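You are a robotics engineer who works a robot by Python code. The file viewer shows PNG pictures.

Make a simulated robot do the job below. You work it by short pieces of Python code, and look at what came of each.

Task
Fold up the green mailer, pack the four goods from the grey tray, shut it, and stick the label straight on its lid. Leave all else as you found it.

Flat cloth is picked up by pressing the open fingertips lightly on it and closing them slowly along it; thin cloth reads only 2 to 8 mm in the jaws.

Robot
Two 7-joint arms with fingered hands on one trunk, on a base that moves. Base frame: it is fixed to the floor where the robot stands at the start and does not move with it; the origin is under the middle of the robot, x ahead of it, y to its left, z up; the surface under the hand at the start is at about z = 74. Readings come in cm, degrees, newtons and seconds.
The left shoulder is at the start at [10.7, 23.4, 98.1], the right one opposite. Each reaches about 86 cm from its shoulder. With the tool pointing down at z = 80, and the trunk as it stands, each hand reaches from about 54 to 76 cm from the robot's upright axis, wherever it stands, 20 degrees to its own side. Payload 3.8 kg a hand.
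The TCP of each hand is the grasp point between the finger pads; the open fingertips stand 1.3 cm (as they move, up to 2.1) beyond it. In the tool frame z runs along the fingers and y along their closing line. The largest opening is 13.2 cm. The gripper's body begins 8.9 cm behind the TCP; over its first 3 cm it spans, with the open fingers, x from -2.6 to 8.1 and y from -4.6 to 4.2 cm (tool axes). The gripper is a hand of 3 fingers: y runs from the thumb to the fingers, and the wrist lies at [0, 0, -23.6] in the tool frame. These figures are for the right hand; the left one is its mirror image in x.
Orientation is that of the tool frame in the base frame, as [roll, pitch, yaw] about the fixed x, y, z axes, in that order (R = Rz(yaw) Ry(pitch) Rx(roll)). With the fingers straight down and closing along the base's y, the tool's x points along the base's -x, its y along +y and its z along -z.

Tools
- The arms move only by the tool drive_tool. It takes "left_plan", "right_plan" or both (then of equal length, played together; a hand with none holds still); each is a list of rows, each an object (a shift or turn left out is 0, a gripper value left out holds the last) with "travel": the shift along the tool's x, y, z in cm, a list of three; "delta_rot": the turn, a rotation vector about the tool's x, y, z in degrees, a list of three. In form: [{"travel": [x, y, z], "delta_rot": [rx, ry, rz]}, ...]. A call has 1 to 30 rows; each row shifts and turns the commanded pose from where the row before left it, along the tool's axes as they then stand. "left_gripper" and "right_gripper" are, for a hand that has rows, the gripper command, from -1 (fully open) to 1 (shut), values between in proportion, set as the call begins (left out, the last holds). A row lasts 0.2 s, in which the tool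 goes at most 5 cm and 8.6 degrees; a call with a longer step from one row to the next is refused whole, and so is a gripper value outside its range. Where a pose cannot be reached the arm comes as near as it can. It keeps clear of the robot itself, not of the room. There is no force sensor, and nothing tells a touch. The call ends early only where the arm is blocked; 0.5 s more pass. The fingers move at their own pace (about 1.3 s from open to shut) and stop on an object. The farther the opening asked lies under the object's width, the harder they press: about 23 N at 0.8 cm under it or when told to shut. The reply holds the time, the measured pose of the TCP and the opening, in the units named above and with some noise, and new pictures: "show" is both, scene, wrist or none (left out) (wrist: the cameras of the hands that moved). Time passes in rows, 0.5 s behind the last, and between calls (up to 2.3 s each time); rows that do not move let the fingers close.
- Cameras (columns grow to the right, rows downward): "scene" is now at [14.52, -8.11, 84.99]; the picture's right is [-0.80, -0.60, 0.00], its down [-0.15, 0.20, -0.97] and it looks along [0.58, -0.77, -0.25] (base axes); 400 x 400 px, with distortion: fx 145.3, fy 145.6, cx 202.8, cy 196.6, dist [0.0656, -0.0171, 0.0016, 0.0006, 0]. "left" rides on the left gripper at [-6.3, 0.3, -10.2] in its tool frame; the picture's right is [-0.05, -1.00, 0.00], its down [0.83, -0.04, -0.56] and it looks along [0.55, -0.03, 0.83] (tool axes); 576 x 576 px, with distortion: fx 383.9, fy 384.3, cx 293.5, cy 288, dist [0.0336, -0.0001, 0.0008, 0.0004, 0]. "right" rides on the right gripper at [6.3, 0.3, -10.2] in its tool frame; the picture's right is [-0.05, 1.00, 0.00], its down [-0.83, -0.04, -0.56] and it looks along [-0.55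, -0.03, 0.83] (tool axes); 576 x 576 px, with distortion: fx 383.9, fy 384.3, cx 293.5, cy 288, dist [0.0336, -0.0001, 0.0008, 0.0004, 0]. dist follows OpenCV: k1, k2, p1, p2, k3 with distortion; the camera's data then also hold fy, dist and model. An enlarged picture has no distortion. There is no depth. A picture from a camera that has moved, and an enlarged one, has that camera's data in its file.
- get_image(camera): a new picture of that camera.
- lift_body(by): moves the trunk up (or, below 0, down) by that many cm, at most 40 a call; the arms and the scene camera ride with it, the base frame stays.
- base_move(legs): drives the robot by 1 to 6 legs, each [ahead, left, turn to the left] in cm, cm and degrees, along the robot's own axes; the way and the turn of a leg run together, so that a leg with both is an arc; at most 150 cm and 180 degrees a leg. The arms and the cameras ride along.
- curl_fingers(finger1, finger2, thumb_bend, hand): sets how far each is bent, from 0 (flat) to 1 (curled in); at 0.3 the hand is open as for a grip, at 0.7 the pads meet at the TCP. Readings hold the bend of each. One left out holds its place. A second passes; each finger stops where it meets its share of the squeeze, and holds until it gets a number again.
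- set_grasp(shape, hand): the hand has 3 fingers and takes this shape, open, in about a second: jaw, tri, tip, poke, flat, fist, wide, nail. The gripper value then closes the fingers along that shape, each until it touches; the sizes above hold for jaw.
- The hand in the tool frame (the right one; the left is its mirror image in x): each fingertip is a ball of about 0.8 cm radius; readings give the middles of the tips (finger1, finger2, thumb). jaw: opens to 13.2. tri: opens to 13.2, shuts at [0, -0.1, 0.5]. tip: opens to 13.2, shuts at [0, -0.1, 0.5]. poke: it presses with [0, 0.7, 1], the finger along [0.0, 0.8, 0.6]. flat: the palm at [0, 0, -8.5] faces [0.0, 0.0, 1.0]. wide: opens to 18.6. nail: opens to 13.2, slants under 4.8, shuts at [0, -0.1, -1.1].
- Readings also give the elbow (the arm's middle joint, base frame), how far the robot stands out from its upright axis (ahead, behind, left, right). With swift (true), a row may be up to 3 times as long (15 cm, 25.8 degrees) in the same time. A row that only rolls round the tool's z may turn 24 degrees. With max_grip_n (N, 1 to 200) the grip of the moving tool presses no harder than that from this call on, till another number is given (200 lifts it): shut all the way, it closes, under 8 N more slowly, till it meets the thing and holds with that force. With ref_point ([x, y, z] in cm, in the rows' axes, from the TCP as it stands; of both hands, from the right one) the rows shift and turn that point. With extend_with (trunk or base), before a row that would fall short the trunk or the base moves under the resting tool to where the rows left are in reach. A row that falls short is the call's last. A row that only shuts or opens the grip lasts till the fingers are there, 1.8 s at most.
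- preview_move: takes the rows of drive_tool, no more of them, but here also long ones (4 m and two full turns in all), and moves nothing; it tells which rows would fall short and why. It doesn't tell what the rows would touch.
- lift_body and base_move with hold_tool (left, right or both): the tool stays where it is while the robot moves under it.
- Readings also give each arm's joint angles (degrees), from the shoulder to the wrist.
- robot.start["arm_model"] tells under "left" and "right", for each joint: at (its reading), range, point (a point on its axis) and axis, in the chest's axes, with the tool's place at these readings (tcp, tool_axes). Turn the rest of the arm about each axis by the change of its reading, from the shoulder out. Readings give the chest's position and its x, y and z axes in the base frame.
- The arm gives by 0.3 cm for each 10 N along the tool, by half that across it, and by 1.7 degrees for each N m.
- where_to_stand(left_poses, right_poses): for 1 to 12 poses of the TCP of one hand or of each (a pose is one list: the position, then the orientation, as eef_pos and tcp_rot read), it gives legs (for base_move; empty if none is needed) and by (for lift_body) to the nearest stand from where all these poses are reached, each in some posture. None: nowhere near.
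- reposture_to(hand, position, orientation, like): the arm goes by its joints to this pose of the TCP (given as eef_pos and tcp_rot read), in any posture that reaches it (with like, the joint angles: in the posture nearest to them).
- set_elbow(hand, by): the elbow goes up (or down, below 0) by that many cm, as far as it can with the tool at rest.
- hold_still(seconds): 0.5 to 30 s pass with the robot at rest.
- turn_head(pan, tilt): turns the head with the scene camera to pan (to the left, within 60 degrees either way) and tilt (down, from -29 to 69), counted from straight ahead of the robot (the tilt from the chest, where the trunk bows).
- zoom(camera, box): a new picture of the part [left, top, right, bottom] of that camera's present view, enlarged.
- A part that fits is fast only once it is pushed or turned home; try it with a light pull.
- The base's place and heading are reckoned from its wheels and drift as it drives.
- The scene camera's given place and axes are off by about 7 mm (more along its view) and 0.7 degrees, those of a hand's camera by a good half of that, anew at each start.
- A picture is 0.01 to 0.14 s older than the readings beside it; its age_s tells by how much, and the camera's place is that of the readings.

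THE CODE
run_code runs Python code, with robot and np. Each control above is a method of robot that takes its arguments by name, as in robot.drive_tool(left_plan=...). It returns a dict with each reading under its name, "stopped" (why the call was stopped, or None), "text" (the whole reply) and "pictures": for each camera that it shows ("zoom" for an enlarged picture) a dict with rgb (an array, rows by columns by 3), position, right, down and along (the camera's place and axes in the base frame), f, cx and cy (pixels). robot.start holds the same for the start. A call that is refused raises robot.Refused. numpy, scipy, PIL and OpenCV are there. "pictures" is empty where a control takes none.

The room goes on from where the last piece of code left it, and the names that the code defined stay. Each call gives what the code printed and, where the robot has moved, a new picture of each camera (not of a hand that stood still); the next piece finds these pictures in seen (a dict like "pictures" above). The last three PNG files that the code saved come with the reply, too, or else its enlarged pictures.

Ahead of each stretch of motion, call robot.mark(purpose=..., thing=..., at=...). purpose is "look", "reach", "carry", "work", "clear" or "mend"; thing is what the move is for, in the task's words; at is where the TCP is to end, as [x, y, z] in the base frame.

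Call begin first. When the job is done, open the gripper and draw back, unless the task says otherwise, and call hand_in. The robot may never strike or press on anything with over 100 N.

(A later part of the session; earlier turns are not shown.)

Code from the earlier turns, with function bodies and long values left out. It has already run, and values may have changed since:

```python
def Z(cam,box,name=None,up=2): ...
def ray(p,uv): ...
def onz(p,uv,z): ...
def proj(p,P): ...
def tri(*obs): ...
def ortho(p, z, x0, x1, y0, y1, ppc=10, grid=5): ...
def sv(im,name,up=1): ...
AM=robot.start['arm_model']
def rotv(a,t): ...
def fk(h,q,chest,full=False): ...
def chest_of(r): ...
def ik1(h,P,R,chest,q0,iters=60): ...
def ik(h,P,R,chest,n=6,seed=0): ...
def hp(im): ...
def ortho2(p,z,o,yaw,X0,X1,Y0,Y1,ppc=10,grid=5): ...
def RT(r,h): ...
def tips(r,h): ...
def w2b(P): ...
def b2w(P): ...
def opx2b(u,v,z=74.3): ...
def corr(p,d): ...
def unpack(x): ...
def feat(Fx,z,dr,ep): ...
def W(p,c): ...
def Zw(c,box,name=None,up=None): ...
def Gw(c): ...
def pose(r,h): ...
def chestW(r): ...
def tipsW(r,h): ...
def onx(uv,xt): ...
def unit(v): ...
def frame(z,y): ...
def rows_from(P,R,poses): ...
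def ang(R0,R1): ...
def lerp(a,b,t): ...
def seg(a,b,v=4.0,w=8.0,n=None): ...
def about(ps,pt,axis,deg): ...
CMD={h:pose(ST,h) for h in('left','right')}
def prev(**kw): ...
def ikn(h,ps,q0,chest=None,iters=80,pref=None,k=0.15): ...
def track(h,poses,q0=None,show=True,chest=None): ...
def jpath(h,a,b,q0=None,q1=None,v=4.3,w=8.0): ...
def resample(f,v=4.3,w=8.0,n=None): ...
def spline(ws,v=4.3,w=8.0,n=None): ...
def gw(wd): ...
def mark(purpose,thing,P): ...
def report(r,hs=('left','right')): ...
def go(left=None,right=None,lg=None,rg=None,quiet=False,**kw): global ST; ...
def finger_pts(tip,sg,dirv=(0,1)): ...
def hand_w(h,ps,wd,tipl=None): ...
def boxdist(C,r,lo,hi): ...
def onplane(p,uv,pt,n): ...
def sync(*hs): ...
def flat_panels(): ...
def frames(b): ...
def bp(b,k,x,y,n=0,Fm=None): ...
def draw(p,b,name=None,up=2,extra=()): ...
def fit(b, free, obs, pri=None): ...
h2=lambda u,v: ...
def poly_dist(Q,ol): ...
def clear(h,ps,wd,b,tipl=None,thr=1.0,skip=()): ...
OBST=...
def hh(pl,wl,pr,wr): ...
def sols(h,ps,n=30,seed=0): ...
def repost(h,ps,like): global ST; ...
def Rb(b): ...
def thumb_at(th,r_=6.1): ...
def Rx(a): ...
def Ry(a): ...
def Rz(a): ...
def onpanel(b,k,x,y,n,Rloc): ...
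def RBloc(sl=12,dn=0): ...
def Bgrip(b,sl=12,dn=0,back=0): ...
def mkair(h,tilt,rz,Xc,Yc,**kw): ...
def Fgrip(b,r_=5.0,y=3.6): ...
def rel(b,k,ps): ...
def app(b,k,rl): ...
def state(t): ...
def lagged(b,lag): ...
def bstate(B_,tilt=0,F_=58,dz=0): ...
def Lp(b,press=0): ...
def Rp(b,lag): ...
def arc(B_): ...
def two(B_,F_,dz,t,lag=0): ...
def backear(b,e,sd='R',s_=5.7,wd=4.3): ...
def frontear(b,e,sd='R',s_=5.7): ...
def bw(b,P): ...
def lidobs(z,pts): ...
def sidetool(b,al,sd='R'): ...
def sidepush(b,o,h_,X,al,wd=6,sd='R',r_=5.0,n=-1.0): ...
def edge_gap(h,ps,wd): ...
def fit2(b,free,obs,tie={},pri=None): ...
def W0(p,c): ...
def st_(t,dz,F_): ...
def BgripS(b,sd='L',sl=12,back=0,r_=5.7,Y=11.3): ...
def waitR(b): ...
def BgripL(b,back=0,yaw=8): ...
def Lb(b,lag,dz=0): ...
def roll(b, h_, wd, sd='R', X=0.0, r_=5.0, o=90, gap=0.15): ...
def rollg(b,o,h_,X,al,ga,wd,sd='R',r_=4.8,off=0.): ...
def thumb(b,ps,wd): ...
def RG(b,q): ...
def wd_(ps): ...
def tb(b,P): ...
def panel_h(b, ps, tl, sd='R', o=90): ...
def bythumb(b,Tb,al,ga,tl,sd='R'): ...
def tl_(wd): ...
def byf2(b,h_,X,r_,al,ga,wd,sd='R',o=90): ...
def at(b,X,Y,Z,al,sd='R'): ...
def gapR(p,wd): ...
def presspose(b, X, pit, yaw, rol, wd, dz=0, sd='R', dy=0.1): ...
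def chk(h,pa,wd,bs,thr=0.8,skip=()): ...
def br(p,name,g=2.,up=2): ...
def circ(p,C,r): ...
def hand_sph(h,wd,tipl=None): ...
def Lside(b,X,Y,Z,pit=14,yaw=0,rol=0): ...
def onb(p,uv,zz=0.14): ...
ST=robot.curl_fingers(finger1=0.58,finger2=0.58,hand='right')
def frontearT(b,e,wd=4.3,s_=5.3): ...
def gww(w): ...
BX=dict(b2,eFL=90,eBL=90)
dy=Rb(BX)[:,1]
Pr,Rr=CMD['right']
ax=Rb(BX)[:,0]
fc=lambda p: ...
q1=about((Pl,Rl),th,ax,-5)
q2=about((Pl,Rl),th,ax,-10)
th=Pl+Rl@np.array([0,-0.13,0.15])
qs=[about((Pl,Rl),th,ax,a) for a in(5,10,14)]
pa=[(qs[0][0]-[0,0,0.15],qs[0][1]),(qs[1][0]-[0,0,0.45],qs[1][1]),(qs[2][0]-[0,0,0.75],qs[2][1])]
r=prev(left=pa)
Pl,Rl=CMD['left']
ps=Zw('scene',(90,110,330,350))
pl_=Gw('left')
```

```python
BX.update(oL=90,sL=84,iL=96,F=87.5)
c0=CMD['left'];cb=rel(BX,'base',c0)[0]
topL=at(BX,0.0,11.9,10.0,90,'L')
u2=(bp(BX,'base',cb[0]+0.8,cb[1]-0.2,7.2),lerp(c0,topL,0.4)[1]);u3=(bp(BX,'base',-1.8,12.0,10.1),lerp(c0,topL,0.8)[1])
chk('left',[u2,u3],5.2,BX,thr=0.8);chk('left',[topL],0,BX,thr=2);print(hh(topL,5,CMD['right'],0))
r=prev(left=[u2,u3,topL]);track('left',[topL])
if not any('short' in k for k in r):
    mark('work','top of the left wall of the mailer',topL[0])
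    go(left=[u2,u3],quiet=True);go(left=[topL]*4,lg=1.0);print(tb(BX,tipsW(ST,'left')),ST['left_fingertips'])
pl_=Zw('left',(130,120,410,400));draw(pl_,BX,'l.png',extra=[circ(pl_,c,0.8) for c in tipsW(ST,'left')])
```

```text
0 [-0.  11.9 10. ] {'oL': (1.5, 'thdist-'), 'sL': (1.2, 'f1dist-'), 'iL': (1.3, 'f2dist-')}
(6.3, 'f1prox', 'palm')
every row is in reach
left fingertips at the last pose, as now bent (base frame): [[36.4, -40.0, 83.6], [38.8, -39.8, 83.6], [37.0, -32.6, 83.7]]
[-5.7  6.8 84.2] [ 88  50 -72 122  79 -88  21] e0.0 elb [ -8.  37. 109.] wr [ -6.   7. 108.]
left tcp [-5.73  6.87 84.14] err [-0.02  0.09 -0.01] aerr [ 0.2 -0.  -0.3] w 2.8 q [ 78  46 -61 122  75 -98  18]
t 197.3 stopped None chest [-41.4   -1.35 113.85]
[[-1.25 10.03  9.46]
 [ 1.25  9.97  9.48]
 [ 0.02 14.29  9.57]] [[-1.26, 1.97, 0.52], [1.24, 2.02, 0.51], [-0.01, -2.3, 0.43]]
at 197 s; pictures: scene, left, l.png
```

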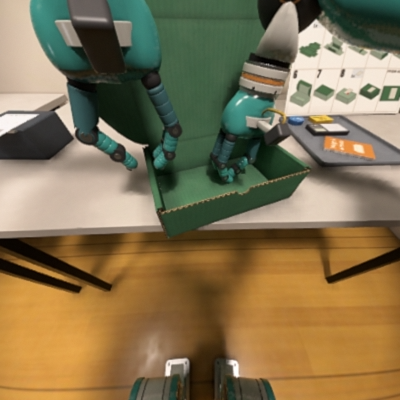

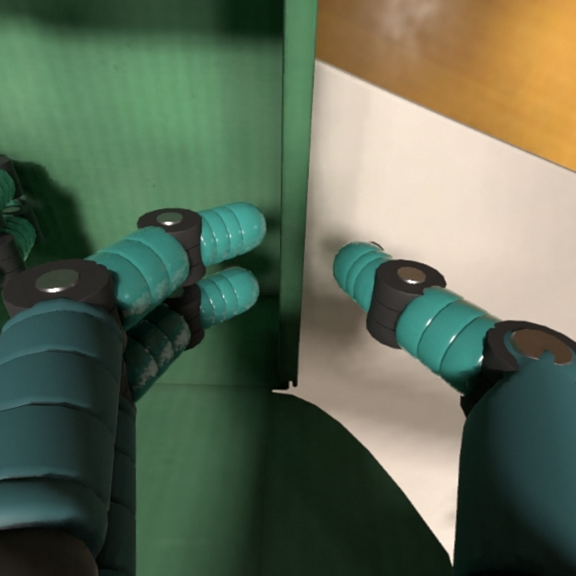

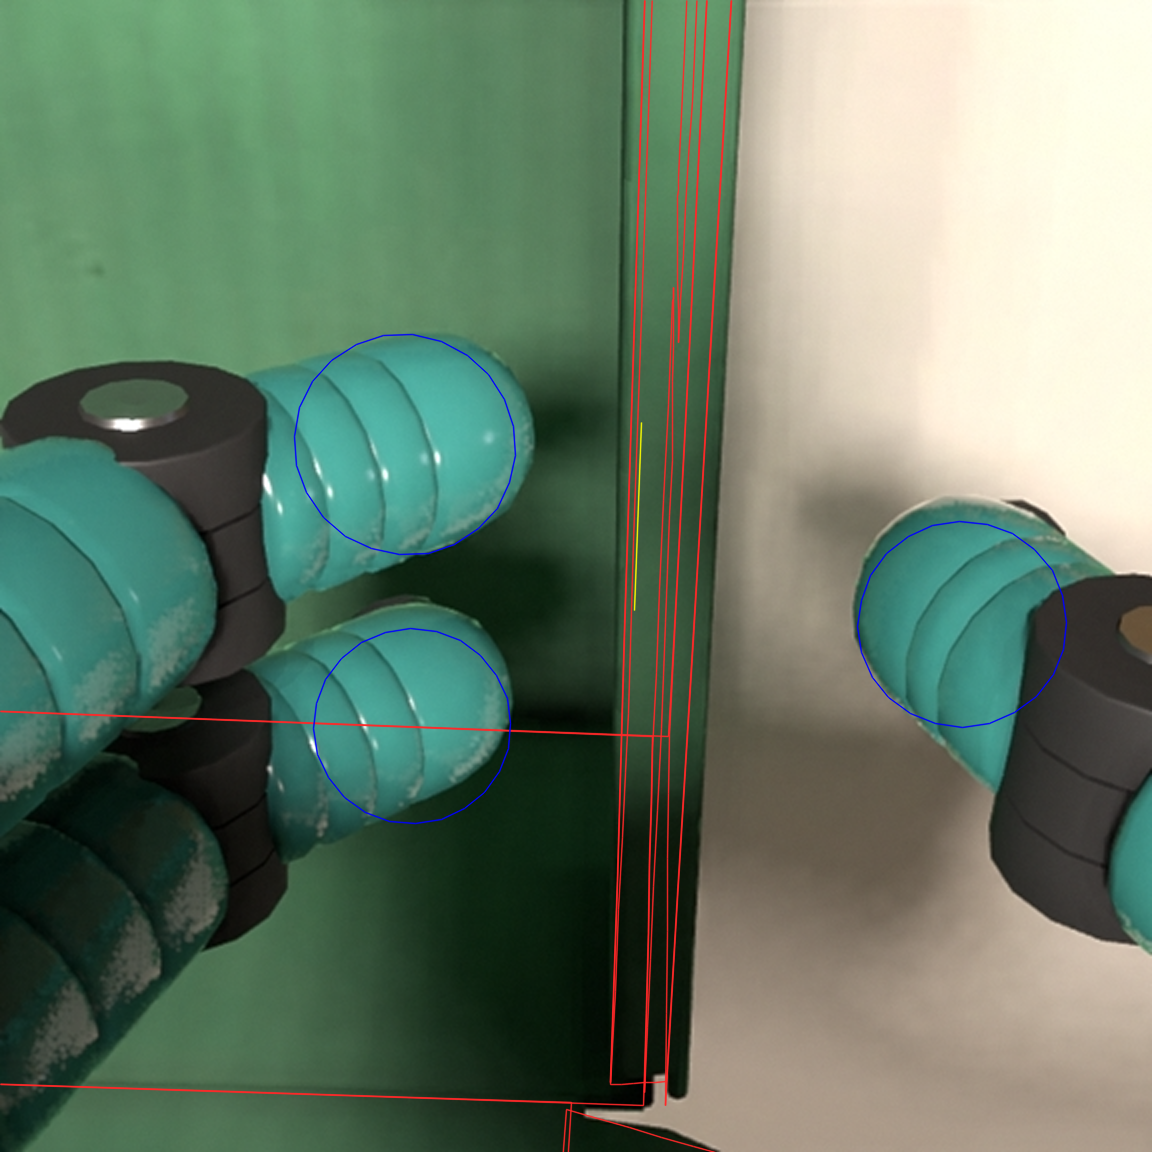

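```python
z0=Zw('scene',(148,198,172,222));br(z0,'z0.png',1.6,1)
Pl,Rl=CMD['left'];dy=Rb(BX)[:,1]
go(left=[(Pl-0.12*dy,Rl)],lg=1.0);print(ST['left_fingertips'])
if ST['left_width']<0.5:
    go(left=[(Pl-0.12*dy-[0,0,d],Rl) for d in(0.9,1.6,2.2,2.7)]);print(tb(BX,tipsW(ST,'left')),ST['left_fingertips'])
z1=Zw('scene',(148,198,172,222));br(z1,'z1.png',1.6,1)
pl_=Zw('left',(170,150,430,410));br(pl_,'l.png',1.3,1)
```

```text
left tcp [-5.68  6.71 84.06] err [-0.    0.04 -0.09] aerr [ 0.2 -0.  -0.3] w 0.0 q [ 78  46 -61 122  75 -98  18]
t 198.9 stopped None chest [-41.4   -1.35 113.85]
[[-1.19, 0.06, 0.3], [1.25, 0.21, 0.31], [-0.06, -0.42, 0.18]]
left tcp [-5.62  6.37 82.75] err [ 0.06 -0.29  1.3 ] aerr [-0.4 -0.5 -0. ] w 0.0 q [ 77  45 -62 121  72 -96  18]
t 200.2 stopped None chest [-41.45  -1.26 113.86]
[[-1.2  11.52  8.24]
 [ 1.23 11.38  8.3 ]
 [-0.05 11.64  8.51]] [[-1.15, -0.04, 0.35], [1.28, 0.1, 0.31], [0.0, -0.16, 0.09]]
at 200 s; pictures: scene, left, z0.png, z1.png, l.png
```

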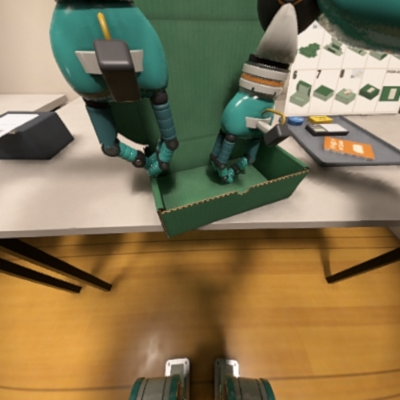

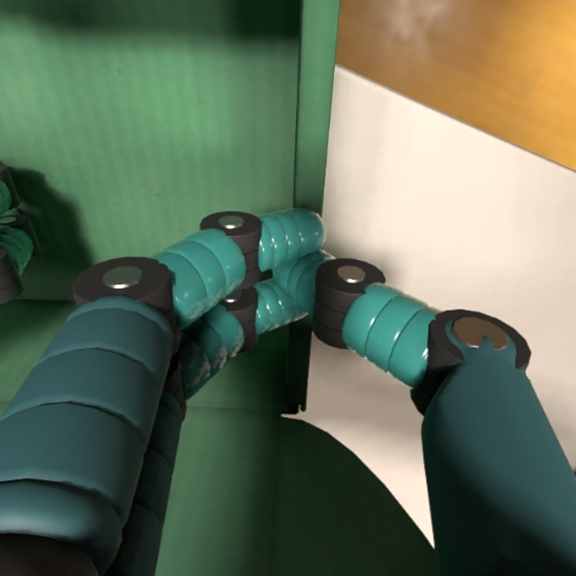

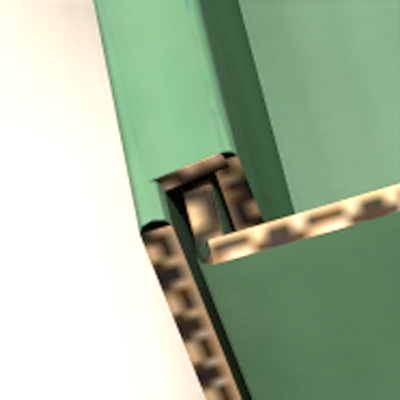

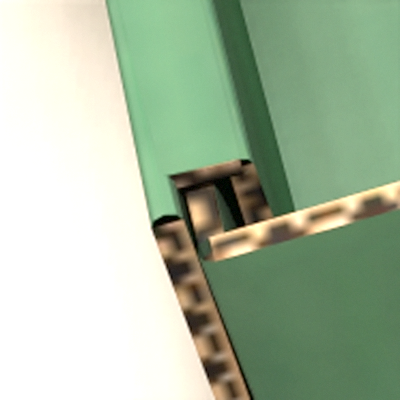

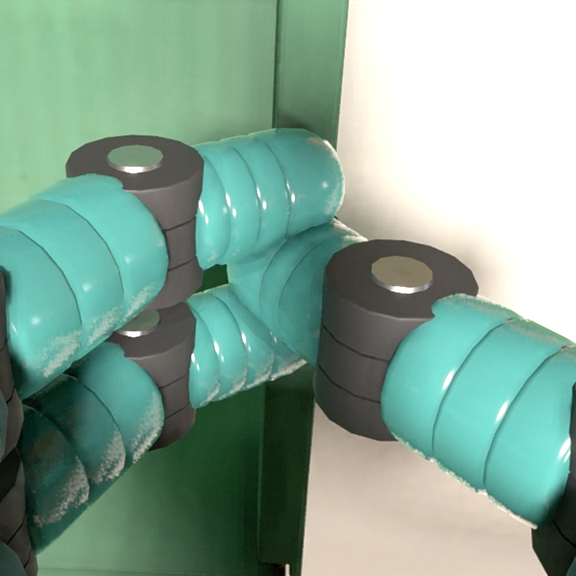

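```python
BX.update(sL=93,iL=87)
Pl,Rl=CMD['left'];Pr,Rr=CMD['right']
up=at(BX,0,11.95,9.7,90,'L')
mark('reach','left wall of the mailer',at(BX,0,11.95,5.8,90,'L')[0])
go(left=[(Pl+[0,0,1.3],Rl),up],quiet=True)
go(left=[up,up,at(BX,0,11.95,8.6,90,'L'),at(BX,0,11.95,7.0,90,'L'),at(BX,0,11.95,5.9,90,'L')],lg=gww(3.6));print(ST['left_fingertips'])
z1=Zw('scene',(148,198,172,222));br(z1,'z1.png',1.6,1)
z=Zw('scene',(285,85,400,200),'z.png')
```

```text
left tcp [-5.69  6.83 79.96] err [ 0.04  0.   -0.09] aerr [ 0.1 -0.2  0.1] w 3.56 q [ 75  45 -64 120  69 -95  17]
t 203.3 stopped None chest [-41.31  -1.24 113.84]
[[-1.28, 2.5, 0.43], [1.15, 2.63, 0.54], [0.06, -2.63, 0.33]]
at 203 s; pictures: scene, left, z1.png, z.png
```

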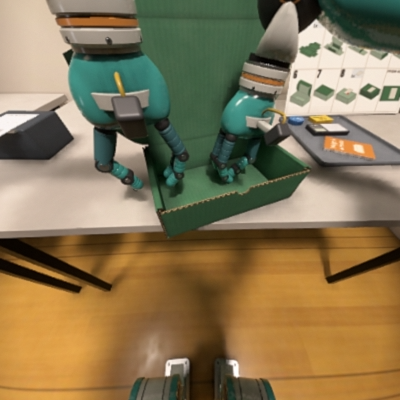

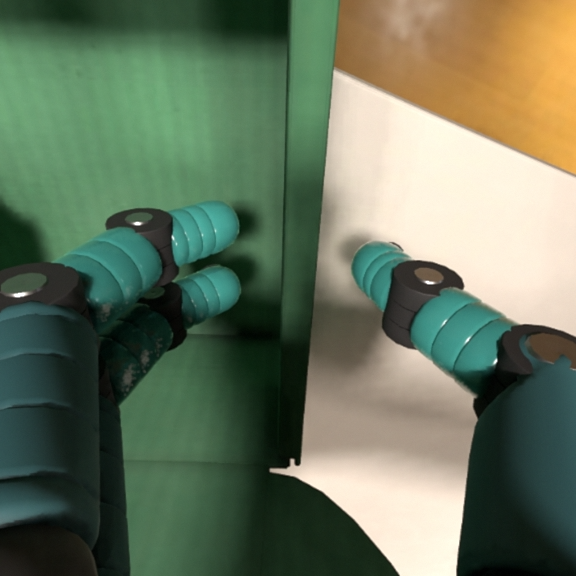

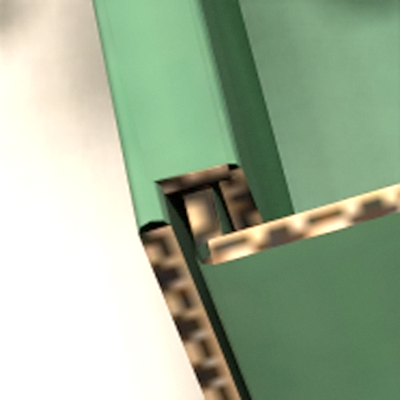

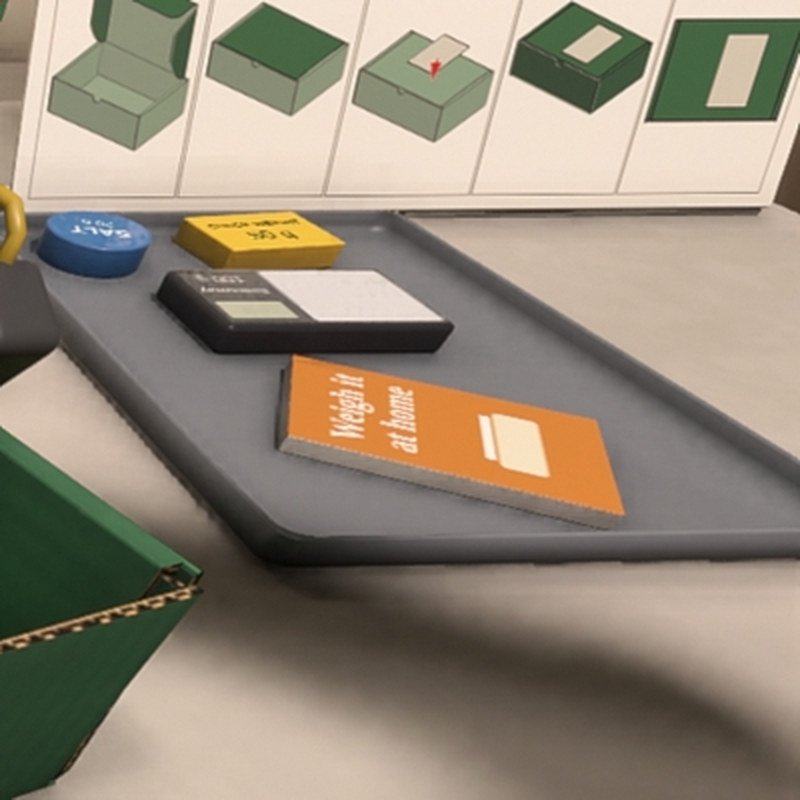

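```python
import inspect
print(BX)
print(OBST)
pS=Zw('scene',(0,0,400,400),'s_full.png')
```

```text
{'F': 87.5, 'B': 89.17997528297134, 'lid': 0.08404532752964282, 'tuck': 0.0, 'eFL': 90, 'eBL': 90, 'fL': 0.0, 'oL': 90, 'sL': 93, 'iL': 87, 'eFR': 90, 'eBR': 90, 'fR': 0.0, 'oR': 89, 'sR': 92, 'iR': 88, 'x': -1.6922813789433764, 'y': -4.42278875903131, 'z': 74.15, 'rx': 0, 'ry': 0, 'rz': 19.768494939538076}
[('table', [-10.6, -78, 71], [60, 54, 74]), ('tray', [5.3, -52, 74], [34, -28.8, 75.5]), ('card', [35, -80, 74], [50, -31, 106]), ('printer', [9.2, 36, 74], [22, 48.6, 81.9]), ('head', [-34, -7, 92], [-22, 4, 104]), ('goods', [17, -47, 74], [33, -31, 76.5]), ('label', [5.4, 38.2, 81.2], [16.7, 46.3, 81.9])]
at 203 s; pictures: s_full.png
```

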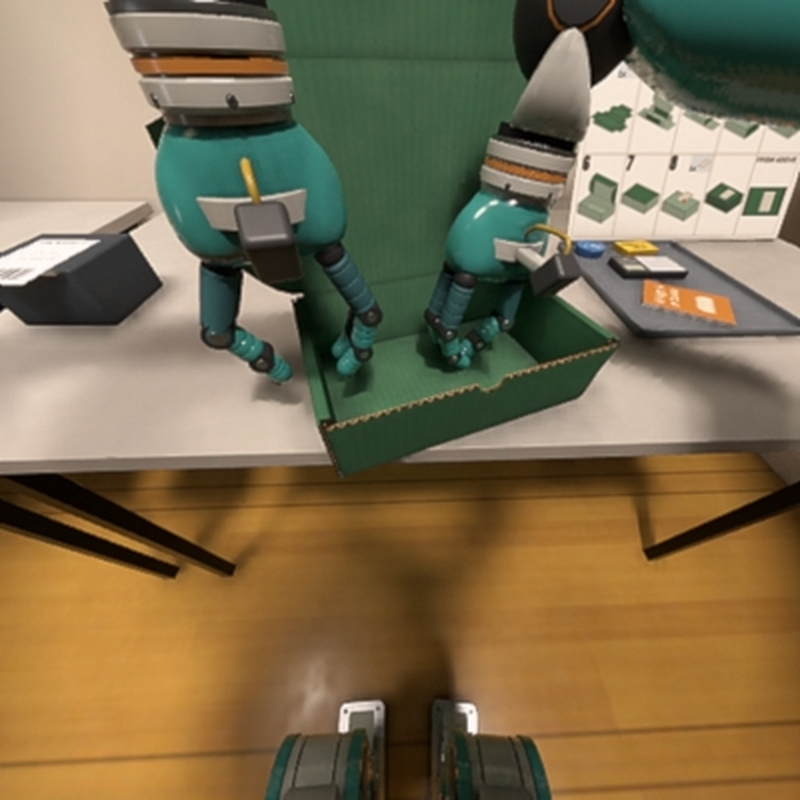

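```python
pc=Zw('scene',(280,35,400,125),'card.png',2)
pl=Gw('left');sv(pl['rgb'],'l.png',1)
pg=Zw('scene',(280,105,400,180),'goods.png',2)
report(ST,['left','right'])
```

```text
left tcp [-5.69  6.83 79.96] err [ 0.04  0.   -0.09] aerr [ 0.1 -0.2  0.1] w 3.56 q [ 75  45 -64 120  69 -95  17]
right tcp [ 0.63 -7.03 75.52] err [ 0.29 -0.    0.72] aerr [-0.2  0.   0.5] w 0.0 q [ 68  38 -56  99  68 -87 -44]
t 203.3 stopped None chest [-41.31  -1.24 113.84]
at 203 s; pictures: card.png, l.png, goods.png
```

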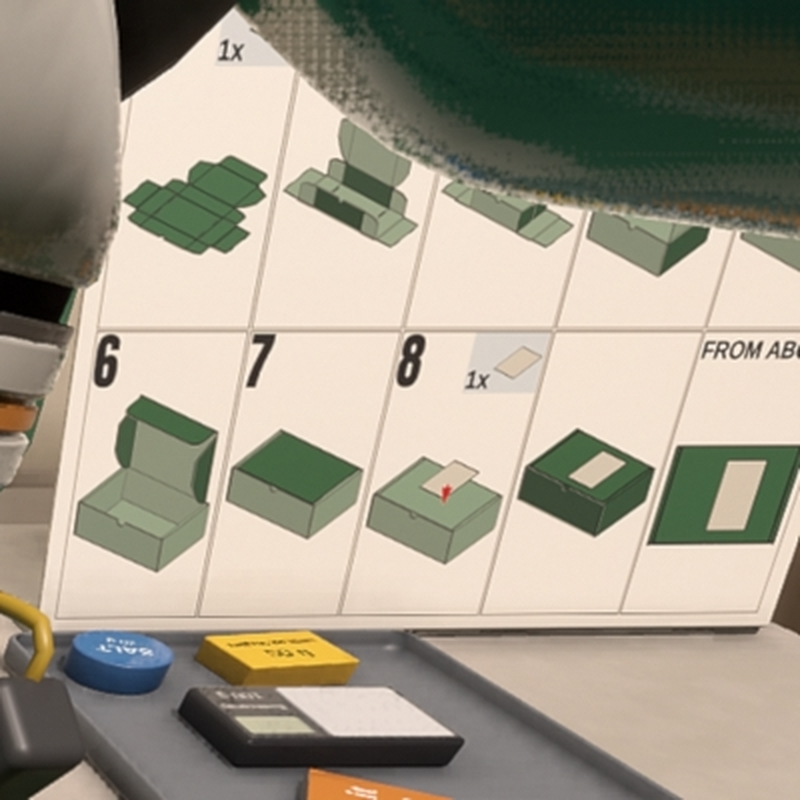

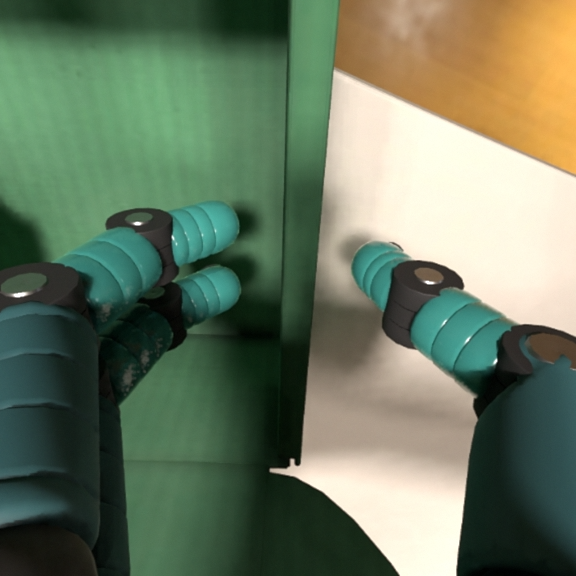

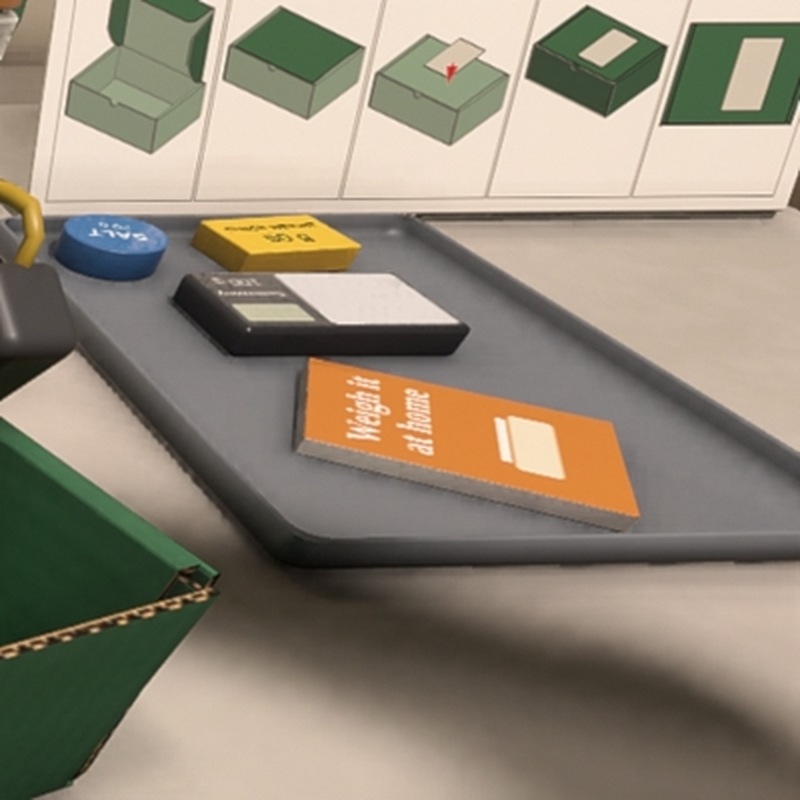

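```python
print(AM['right']['range'])
for k in ['ahead','stands','extent']:
    for kk in ST:
        if k in kk: print(kk,ST[kk])
print([k for k in ST])
def g2(uv,z): return onz(pg,h2(*uv),z)
print('book',[np.round(g2(uv,75.0),1) for uv in [(309,358),(611,420),(639,516),(303,440)]])
print('scale',[np.round(g2(uv,75.9),1) for uv in [(187,273),(395,273),(469,328),(235,328)]])
print('yel',[np.round(g2(uv,75.8),1) for uv in [(201,219),(316,216),(362,246),(232,248)]])
print('tin',g2((112,236),75.8))
```

```text
[[-66.0, 170.0], [-23.0, 147.0], [-147.0, 147.0], [2.0, 144.0], [-164.0, 164.0], [-115.0, 115.0], [-172.0, 172.0]]
stands out [50.3, 28.0, 44.1, 42.5]
['stopped', 'text', 'time_s', 'left_eef_pos', 'left_tcp_rot', 'left_width', 'left_shape', 'left_bend', 'left_fingertips', 'left_joint angles', 'left_elbow', 'right_eef_pos', 'right_tcp_rot', 'right_width', 'right_shape', 'right_bend', 'right_fingertips', 'right_joint angles', 'right_elbow', "left joints allow a turn about the tool's z of", 'trunk travel left (down, up)', 'robot x, y, heading', 'stands out', 'chest position', 'chest axes', 'head pan, tilt', 'pictures']
book [array([[ 18.8, -37.9,  75. ]]), array([[ 13.8, -47.1,  75. ]]), array([[  7.3, -43.3,  75. ]]), array([[ 12.3, -34.1,  75. ]])]
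scale [array([[ 25.1, -35.1,  75.9]]), array([[ 25.1, -44.8,  75.9]]), array([[ 19.7, -44.7,  75.9]]), array([[ 19.7, -34.6,  75.9]])]
yel [array([[ 31.7, -39. ,  75.8]]), array([[ 32.1, -45. ,  75.8]]), array([[ 28.4, -45.2,  75.8]]), array([[ 28.2, -38.8,  75.8]])]
tin [[ 29.58 -33.58  75.8 ]]
at 203 s; pictures: none, as the robot has not moved
```

```python
def tuckpose(b,r=4.0,y=-8.6,piv=0,n=0):
    return app(b,'tuck',(np.array([30.75+r,y,n]),frame([0,1,0],[0,0,-1])@Rx(piv)))
def flappose(b,sd,s=9.8,d=4.2,be=35,piv=0,n=0):
    sg=-1 if sd=='R' else 1;a=np.radians(be)
    return app(b,'f'+sd,(np.array([15.3+s,sg*(11.15+d),n]),frame([-np.cos(a),-sg*np.sin(a),0],[0,0,1])@Rx(piv)))
def cornerpose(b,X,Z,lean,Y=0,flip=False):
    a=np.radians(lean)
    return (bp(b,'base',X,Y,Z),Rb(b)@frame([np.sin(a),0,-np.cos(a)],np.array([-np.cos(a),0,-np.sin(a)])*(-1 if flip else 1)))
ch0=chestW(ST)
qR=np.array(ST['right_joint angles']);qL=np.array(ST['left_joint angles'])
for D in (36,41,46):
    print('=== D',D)
    b=dict(BX,x=-38+D,y=-1.2,rz=0,B=90,lid=0)
    ps=[at(b,0,0,12,85,'R')]
    ps+=[tuckpose(dict(b,tuck=t)) for t in (0,55,112)]
    ps+=[flappose(dict(b,fR=t,lid=l),'R') for t,l in ((0,0),(50,0),(97,0),(97,20),(97,42))]
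    ps+=[cornerpose(b,-4,14,20)]
    # dense path
    q=qR;cur=ps[0]
    for p in ps:
        qs=track('right',seg(cur,p,4,10),q,show=False);q=qs[-1];cur=p
        _,e=ikn('right',p,q,iters=5);pts=fk('right',q,ch0,True)[2]
        print(np.round(p[0],1),np.round(q).astype(int),'e%.1f'%e,'elb',np.round(pts[3]),'wr',np.round(pts[5]))
```

```text
=== D 36
[-2.  -1.2 86.2] [ 91  37 -68 107  80 -89  -3] e0.0 elb [ -6. -33. 108.] wr [ -2.  -3. 110.]
[  6.   -9.8 101. ] [ 44  32  -1  94 117 -75  28] e0.0 elb [-21. -40.  90.] wr [  6. -33. 101.]
[ 2.7 -9.8 99.2] [ 38  26   5 101 111 -81 -24] e0.0 elb [-24. -37.  87.] wr [  3. -33.  99.]
[ 2.2 -9.8 95.5] [ 35  25   4  98 111 -81 -87] e0.0 elb [-26. -37.  86.] wr [  2. -33.  95.]
[  6.  -16.6  91.3] [  61   58  -29  101   97  -82 -135] e0.0 elb [-17. -48. 103.] wr [  6. -30. 111.]
[  2.7 -15.   91.3] [ 54  62 -31 133  60 -77 -60] e0.0 elb [-20. -50. 102.] wr [ -8. -24. 111.]
[  1.8 -11.8  91.3] [103  54 -85 134  53 -91  23] e0.0 elb [ -8. -39. 117.] wr [-12. -10. 111.]
[ -1.3 -11.8  89.3] [ 116   37 -117  143   30 -102   59] e0.0 elb [ -5. -29. 120.] wr [-21. -10. 103.]
[ -3.7 -11.8  86. ] [ 125   -8 -145  133   45 -113  110] e0.0 elb [-11.  -6. 116.] wr [-27. -10.  91.]
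[-6.  -1.2 88.2] [ 127   33 -104  126   74  -67  -57] e0.0 elb [ -7. -25. 126.] wr [-14.  -1. 110.]
=== D 41
[ 3.  -1.2 86.2] [ 91  35 -66  96  80 -89 -12] e0.0 elb [ -6. -32. 108.] wr [  3.  -3. 110.]
[ 11.   -9.8 101. ] [ 52  31  -3  81 117 -79  23] e0.0 elb [-17. -38.  92.] wr [ 11. -33. 101.]
[ 7.7 -9.8 99.2] [ 46  27   3  89 112 -81 -29] e0.0 elb [-20. -37.  89.] wr [  8. -33.  99.]
[ 7.2 -9.8 95.5] [ 43  26   1  86 113 -81 -92] e0.0 elb [-22. -37.  88.] wr [  7. -33.  95.]
[ 11.  -16.6  91.3] [  68   55  -34   88   97  -83 -141] e0.0 elb [-14. -45. 104.] wr [ 11. -30. 111.]
[  7.7 -15.   91.3] [ 61  61 -36 122  63 -73 -65] e0.0 elb [-18. -49. 104.] wr [ -3. -24. 111.]
[  6.8 -11.8  91.3] [ 97  53 -78 125  51 -90  11] e0.0 elb [ -8. -40. 114.] wr [ -7. -10. 111.]
[  3.7 -11.8  89.3] [ 108   45 -107  136   25  -97   43] e0.0 elb [ -6. -35. 117.] wr [-16. -10. 103.]
[  1.3 -11.8  86. ] [  76   39 -102  131  -23 -115   26] e0.6 elb [-11. -37. 100.] wr [-22. -10.  91.]
[-1.  -1.2 88.2] [110  37 -88 118  69 -81 -72] e0.0 elb [ -5. -30. 118.] wr [ -9.  -1. 110.]
=== D 46
[ 8.  -1.2 86.2] [ 93  32 -65  83  80 -89 -22] e0.0 elb [ -6. -30. 109.] wr [  8.  -3. 110.]
[ 16.   -9.8 101. ] [ 61  30  -5  64 118 -82  16] e0.0 elb [-13. -36.  95.] wr [ 16. -33. 101.]
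[12.7 -9.8 99.2] [ 54  29  -1  74 115 -82 -36] e0.0 elb [-16. -36.  92.] wr [ 13. -33.  99.]
[12.2 -9.8 95.5] [ 52  28  -3  71 116 -82 -98] e0.0 elb [-17. -36.  91.] wr [ 12. -33.  95.]
[ 16.  -16.6  91.3] [  76   51  -39   72   99  -83 -149] e0.0 elb [-11. -42. 106.] wr [ 16. -30. 111.]
[ 12.7 -15.   91.3] [ 67  60 -41 111  66 -69 -71] e0.0 elb [-15. -47. 105.] wr [  2. -24. 111.]
[ 11.8 -11.8  91.3] [ 92  50 -71 115  49 -89   1] e0.0 elb [ -8. -39. 112.] wr [ -2. -10. 111.]
[  8.7 -11.8  89.3] [ 97  49 -94 128  22 -93  27] e0.0 elb [ -8. -38. 113.] wr [-11. -10. 103.]
[  6.3 -11.8  86. ] [  81   41 -101  125  -17 -108   29] e0.0 elb [ -9. -37. 103.] wr [-17. -10.  91.]
[ 4.  -1.2 88.2] [117  37 -97 109  75 -70 -79] e0.0 elb [ -6. -29. 121.] wr [ -4.  -1. 110.]
at 203 s; pictures: none, as the robot has not moved
```

```python
print(ST['robot x, y, heading'], np.degrees(np.arctan2(ch0[1][1,0],ch0[1][0,0])), ch0)
RV=frame([0,0,-1],[0,1,0])
def down(P,yaw=0,lean=0,side=0):
    return (np.array(P,float),Rz(yaw)@Ry(-lean)@Rx(side)@RV)
print(down([0,0,0],0,10)[1][:,2])
r1=at(BX,0.3,-3.8,10.5,80,'R')
rP=spline([CMD['right'],at(BX,0.4,-3.6,6,80,'R'),r1,down([-2,-20,89.5],0,0),down([-6,-38,92],-30,0)],4.3,8)
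relL=rel(BX,'base',CMD['left'])
n=len(rP);print(n)
B1=dict(BX,x=7.0,y=-1.2,rz=0)
def bmix(a,b,t): return {k:a[k]+(b[k]-a[k])*t for k in a}
ts=np.r_[0,0,0,0,np.linspace(0,1,n-3)[1:]];ts=ts*ts*(3-2*ts)
bs=[bmix(BX,B1,t) for t in ts]
lP=[app(b,'base',relL) for b in bs]
chk('right',rP,0.0,bs,thr=1.0)
print([hh(l,1,r,0)[0] for l,r in zip(lP,rP)])
r=prev(left=lP,right=rP)
_=track('right',rP[2::3]);_=track('left',lP[2::3])
```

```text
[-0.92, -34.09, -15.4] -0.6123605185239097 (array([-41.31,  -1.24, 113.84]), array([[ 0.95,  0.01,  0.31],
       [-0.01,  1.  , -0.  ],
       [-0.31,  0.  ,  0.95]]))
[ 0.17  0.   -0.98]
10
[6.1, 7.0, 8.0, 11.4, 15.3, 19.9, 25.3, 30.8, 36.2, 40.9]
every row is in reach
left fingertips at the last pose, as now bent (base frame): [[48.8, -37.5, 79.6], [51.1, -38.1, 79.6], [51.3, -32.7, 79.7]]
right fingertips at the last pose, as now bent (base frame): [[25.2, -78.3, 91.8], [27.0, -79.9, 91.8], [25.8, -79.5, 92.0]]
[-0.3 -9.3 86.3] [ 84  50 -63 111  84 -87 -29] e0.0 elb [ -9. -40. 108.] wr [  1. -12. 110.]
[ -2.3 -21.5  89.8] [ 89  72 -68 123  90 -86 -17] e0.0 elb [-15. -49. 115.] wr [ -2. -21. 113.]
[ -5.  -33.9  91.8] [ 83  95 -65 126  97 -80 -16] e0.0 elb [-26. -55. 120.] wr [ -5. -34. 115.]
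[-5.7  6.8 80.1] [ 84  48 -75 120  73 -85  20] e0.0 elb [ -8.  36. 107.] wr [ -6.   7. 104.]
[-2.5  8.  80.1] [ 87  50 -77 114  76 -82   9] e0.0 elb [ -8.  37. 109.] wr [ -2.   8. 104.]
[ 6.1 10.5 80.1] [ 89  50 -77  97  81 -79 -21] e0.0 elb [ -8.  36. 110.] wr [  6.  11. 104.]
at 203 s; pictures: scene
```

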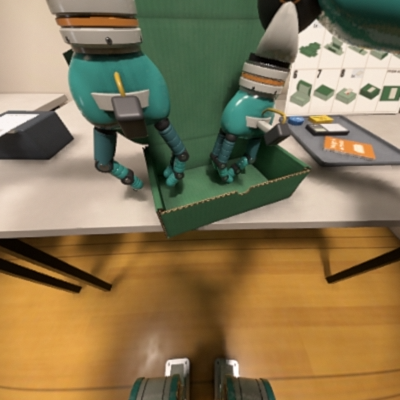

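```python
mark('reach','green mailer, left wall',CMD['left'][0])
r=go(left=[CMD['left']],lg=1)
print(tipsW(ST,'left'))
```

```text
left tcp [-5.73  6.87 79.93] err [ 0.    0.04 -0.12] aerr [ 0.1 -0.2  0.1] w 0.58 q [ 75  45 -64 120  69 -95  17]
t 205.9 stopped None chest [-41.32  -1.23 113.84]
[[-6.59  5.56 79.45]
 [-4.27  6.36 79.36]
 [-6.09  7.92 79.56]]
at 206 s; pictures: scene, left
```

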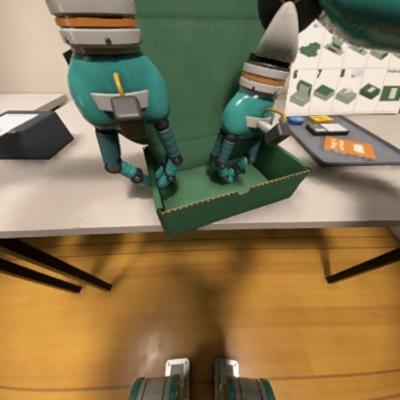

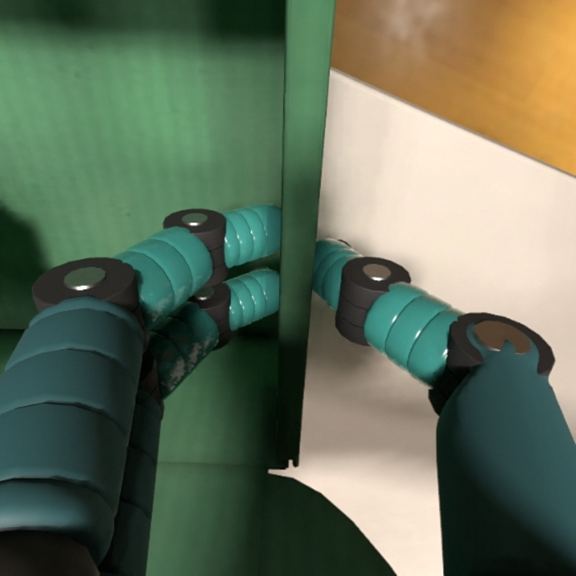

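```python
rP=spline([CMD['right'],at(BX,0.4,-3.6,6,80,'R'),r1,down([-1.5,-20,89.0],0,5),down([-4,-37,90],-28,10)],3.4,8)
n=len(rP);print(n)
ts=np.r_[0,0,0,np.linspace(0,1,n-2)[1:]];ts=0.5*ts+0.5*ts*ts*(3-2*ts)
bs=[bmix(BX,B1,t) for t in ts]
lP=[app(b,'base',relL) for b in bs]
lP=[(p+np.array([0,0,0.1*min(1,3*t)]),R) for (p,R),t in zip(lP,ts)]
chk('right',rP,0.0,bs,thr=1.0)
r=prev(left=lP,right=rP)
if not any('short' in k for k in r):
    mark('carry','green mailer',lP[-1][0])
    go(left=lP,right=rP)
    BX=B1
    draw(Gw('scene'),BX,'d.png')
```

```text
12
every row is in reach
left fingertips at the last pose, as now bent (base frame): [[49.2, -36.0, 79.7], [51.5, -36.6, 79.7], [50.9, -34.3, 79.8]]
right fingertips at the last pose, as now bent (base frame): [[27.4, -77.9, 89.6], [29.3, -79.4, 90.0], [28.0, -79.0, 90.0]]
left tcp [ 6.79 10.64 80.12] err [-0.21 -0.11 -0.03] aerr [-0.1  0.  -0.1] w 0.59 q [ 80  46 -63  95  74 -89 -26]
right tcp [ -3.49 -37.13  90.2 ] err [ 0.51 -0.13  0.2 ] aerr [-0.4  0.3  0.4] w 0.0 q [ 52  94 -34 129  82 -84 -10]
t 209.6 stopped None chest [-41.16  -1.25 113.78]
at 210 s; pictures: scene, right, left, d.png
```

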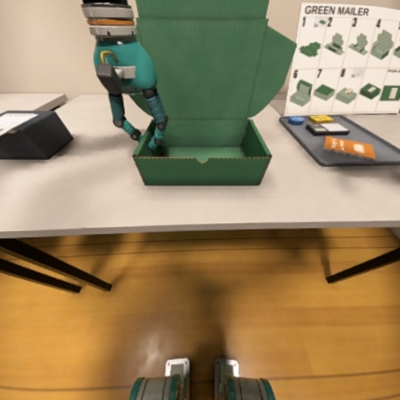

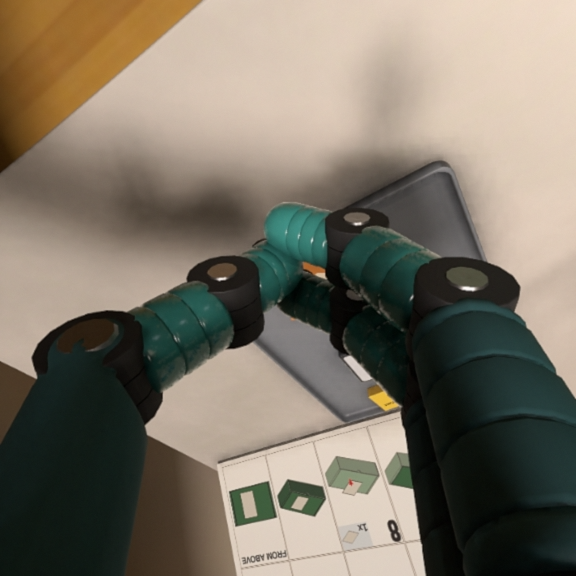

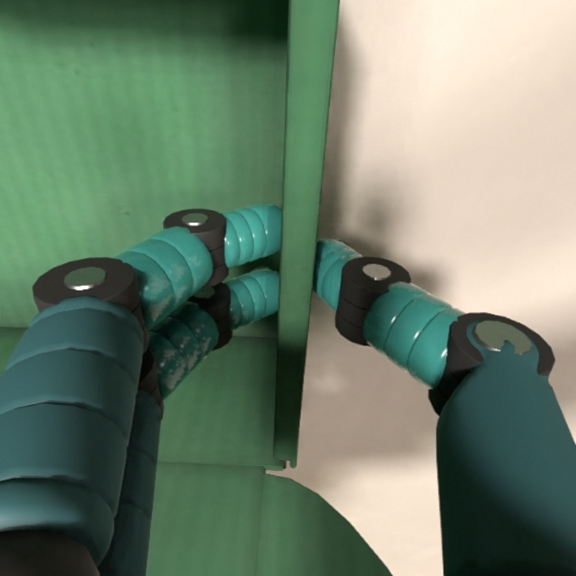

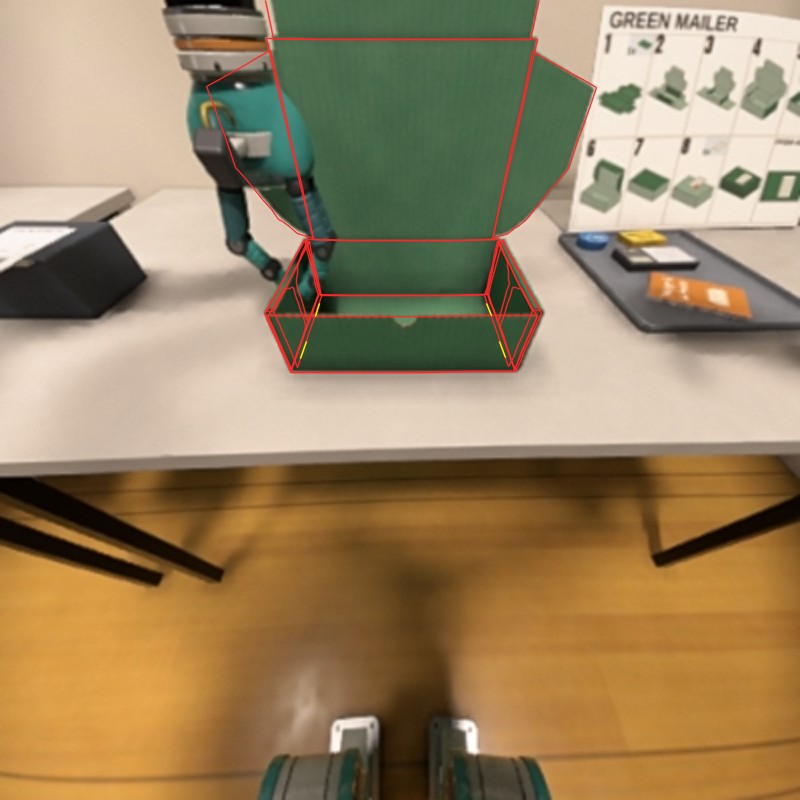

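```python
pre_tray=Zw('scene',(275,95,400,185));pre_lab=Zw('scene',(0,90,90,180));pre_card=Zw('scene',(280,0,400,120),'card.png',2)
mark('carry','green mailer',CMD['left'][0]+np.array([13,0,0]))
l0=pose(ST,'left');r0=pose(ST,'right')
r=robot.base_move(legs=[[13,0,0]]);ST=r
print(r['text'][:600])
l1=pose(ST,'left');print(l1[0]-l0[0],pose(ST,'right')[0]-r0[0],chestW(ST))
```

```text
time_s: 211.2
left_eef_pos: [62.96, -38.57, 80.07]
left_tcp_rot: [180.0, 0.0, -14.4]
left_width: 0.56
left_shape: wide
left_bend: [0.69, 0.69, 0.68]
left_fingertips: [[-1.25, 0.94, 0.48], [1.2, 0.97, 0.57], [0.02, -1.11, 0.37]]
left_joint angles: [79.9, 46.4, -63.2, 95.1, 73.9, -88.7, -25.8]
left_elbow: [54.24, -9.45, 104.95]
right_eef_pos: [40.97, -82.08, 90.27]
right_tcp_rot: [-179.6, 9.9, 137.8]
right_width: 0.0
right_shape: jaw
right_bend: [0.72, 0.72, 0.71]
right_fingertips: [[1.19, 0.18, 0.53], [-1.18, 0.33, 0.41], [-0.11, -0.29, 0.24]]
right_joint angles: [52.3, 93.5, -33.9, 128.6, 82.4
[12.92  0.17 -0.05] [13.08  0.25  0.07] (array([-28.3 ,  -1.3 , 113.84]), array([[ 0.95,  0.01,  0.32],
       [-0.01,  1.  , -0.  ],
       [-0.32,  0.  ,  0.95]]))
at 211 s; pictures: scene, right, left, card.png
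```

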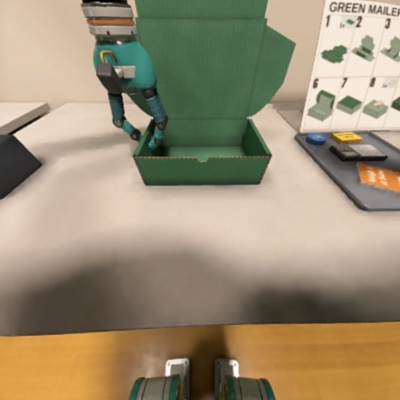

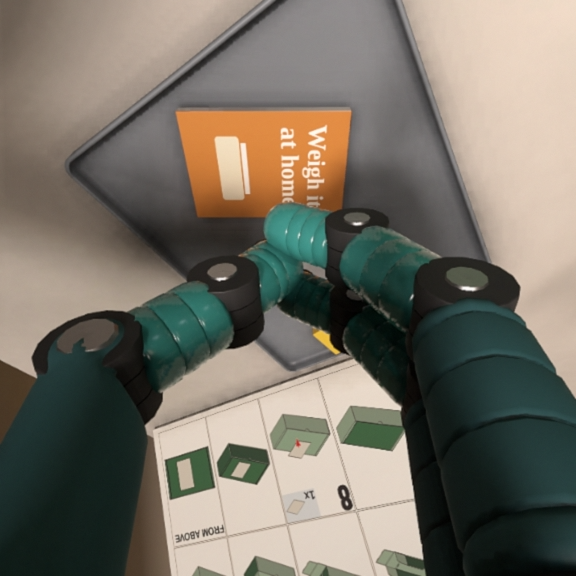

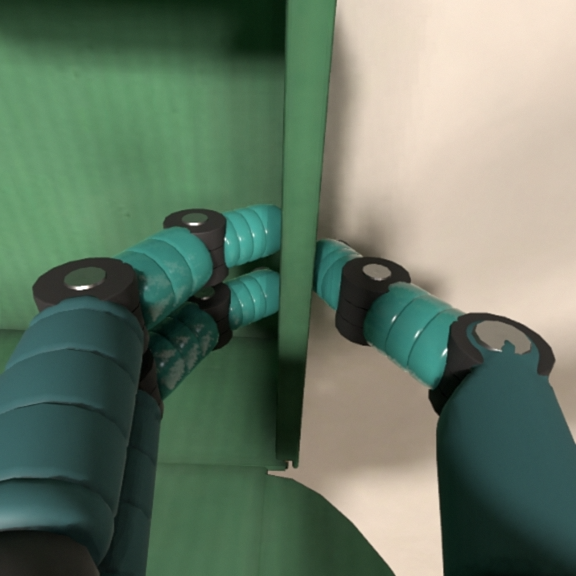

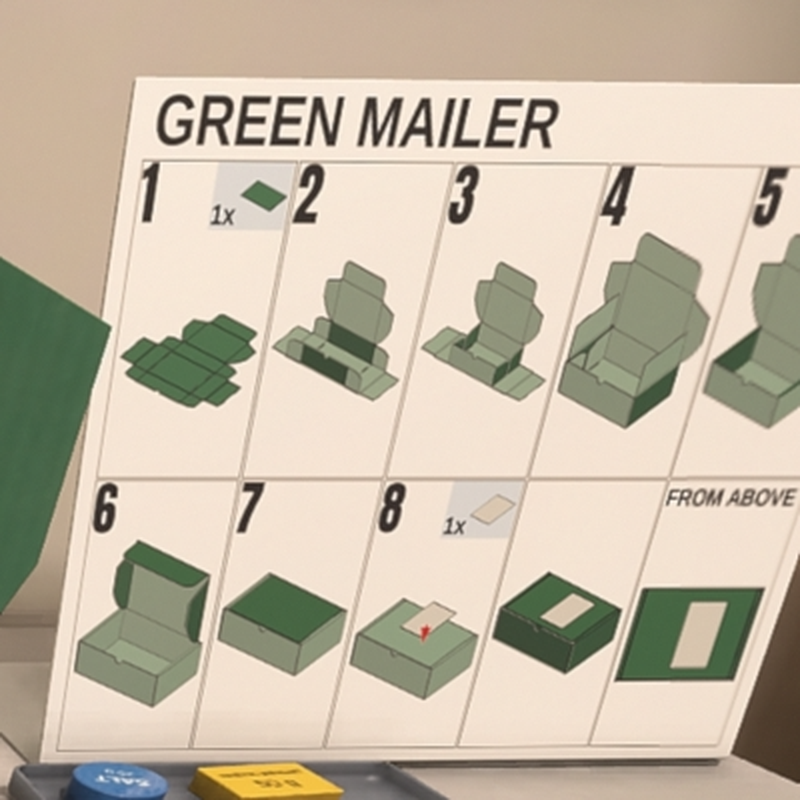

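```python
print(ST['robot x, y, heading'])
x0,y0,h0=-0.92,-34.09,-15.4;x1,y1,h1=ST['robot x, y, heading']
def carry_pose(ps,a=(x0,y0,h0),c=(x1,y1,h1)):
    Rd=Rz(c[2]-a[2]);P=Rd@(w2b(ps[0])-np.array([a[0],a[1],0]))+np.array([c[0],c[1],0])
    return b2w(P),Rd@ps[1]
for h in('left','right'): CMD[h]=carry_pose(CMD[h])
report(ST)
Pb,_=carry_pose((np.array([BX['x'],BX['y'],74.15]),np.eye(3)))
BX=dict(BX,x=Pb[0],y=Pb[1],rz=BX['rz']+h1-h0);print(BX['x'],BX['y'],BX['rz'])
OBST[:]=[o if o[0]!='head' else ('head',[-21,-7,92],[-9,4.5,104]) for o in OBST]
pg2=Zw('scene',(295,115,400,220),'goods.png',2)
pr=Gw('right');pr2=Zw('right',(150,50,390,290),'rb.png')
```

```text
[11.56, -37.31, -15.3]
left tcp [19.71 10.81 80.07] err [-0.16 -0.11 -0.08] aerr [-0.  -0.   0.3] w 0.56 q [ 80  46 -63  95  74 -89 -26]
right tcp [  9.59 -36.88  90.27] err [ 0.64 -0.03  0.27] aerr [-0.3  0.3  0.5] w 0.0 q [ 52  94 -34 129  82 -84 -10]
t 211.2 stopped None chest [-28.3   -1.3  113.84]
19.888332133048607 -1.0286775973676543 0.09999999999999964
at 211 s; pictures: goods.png, rb.png
```

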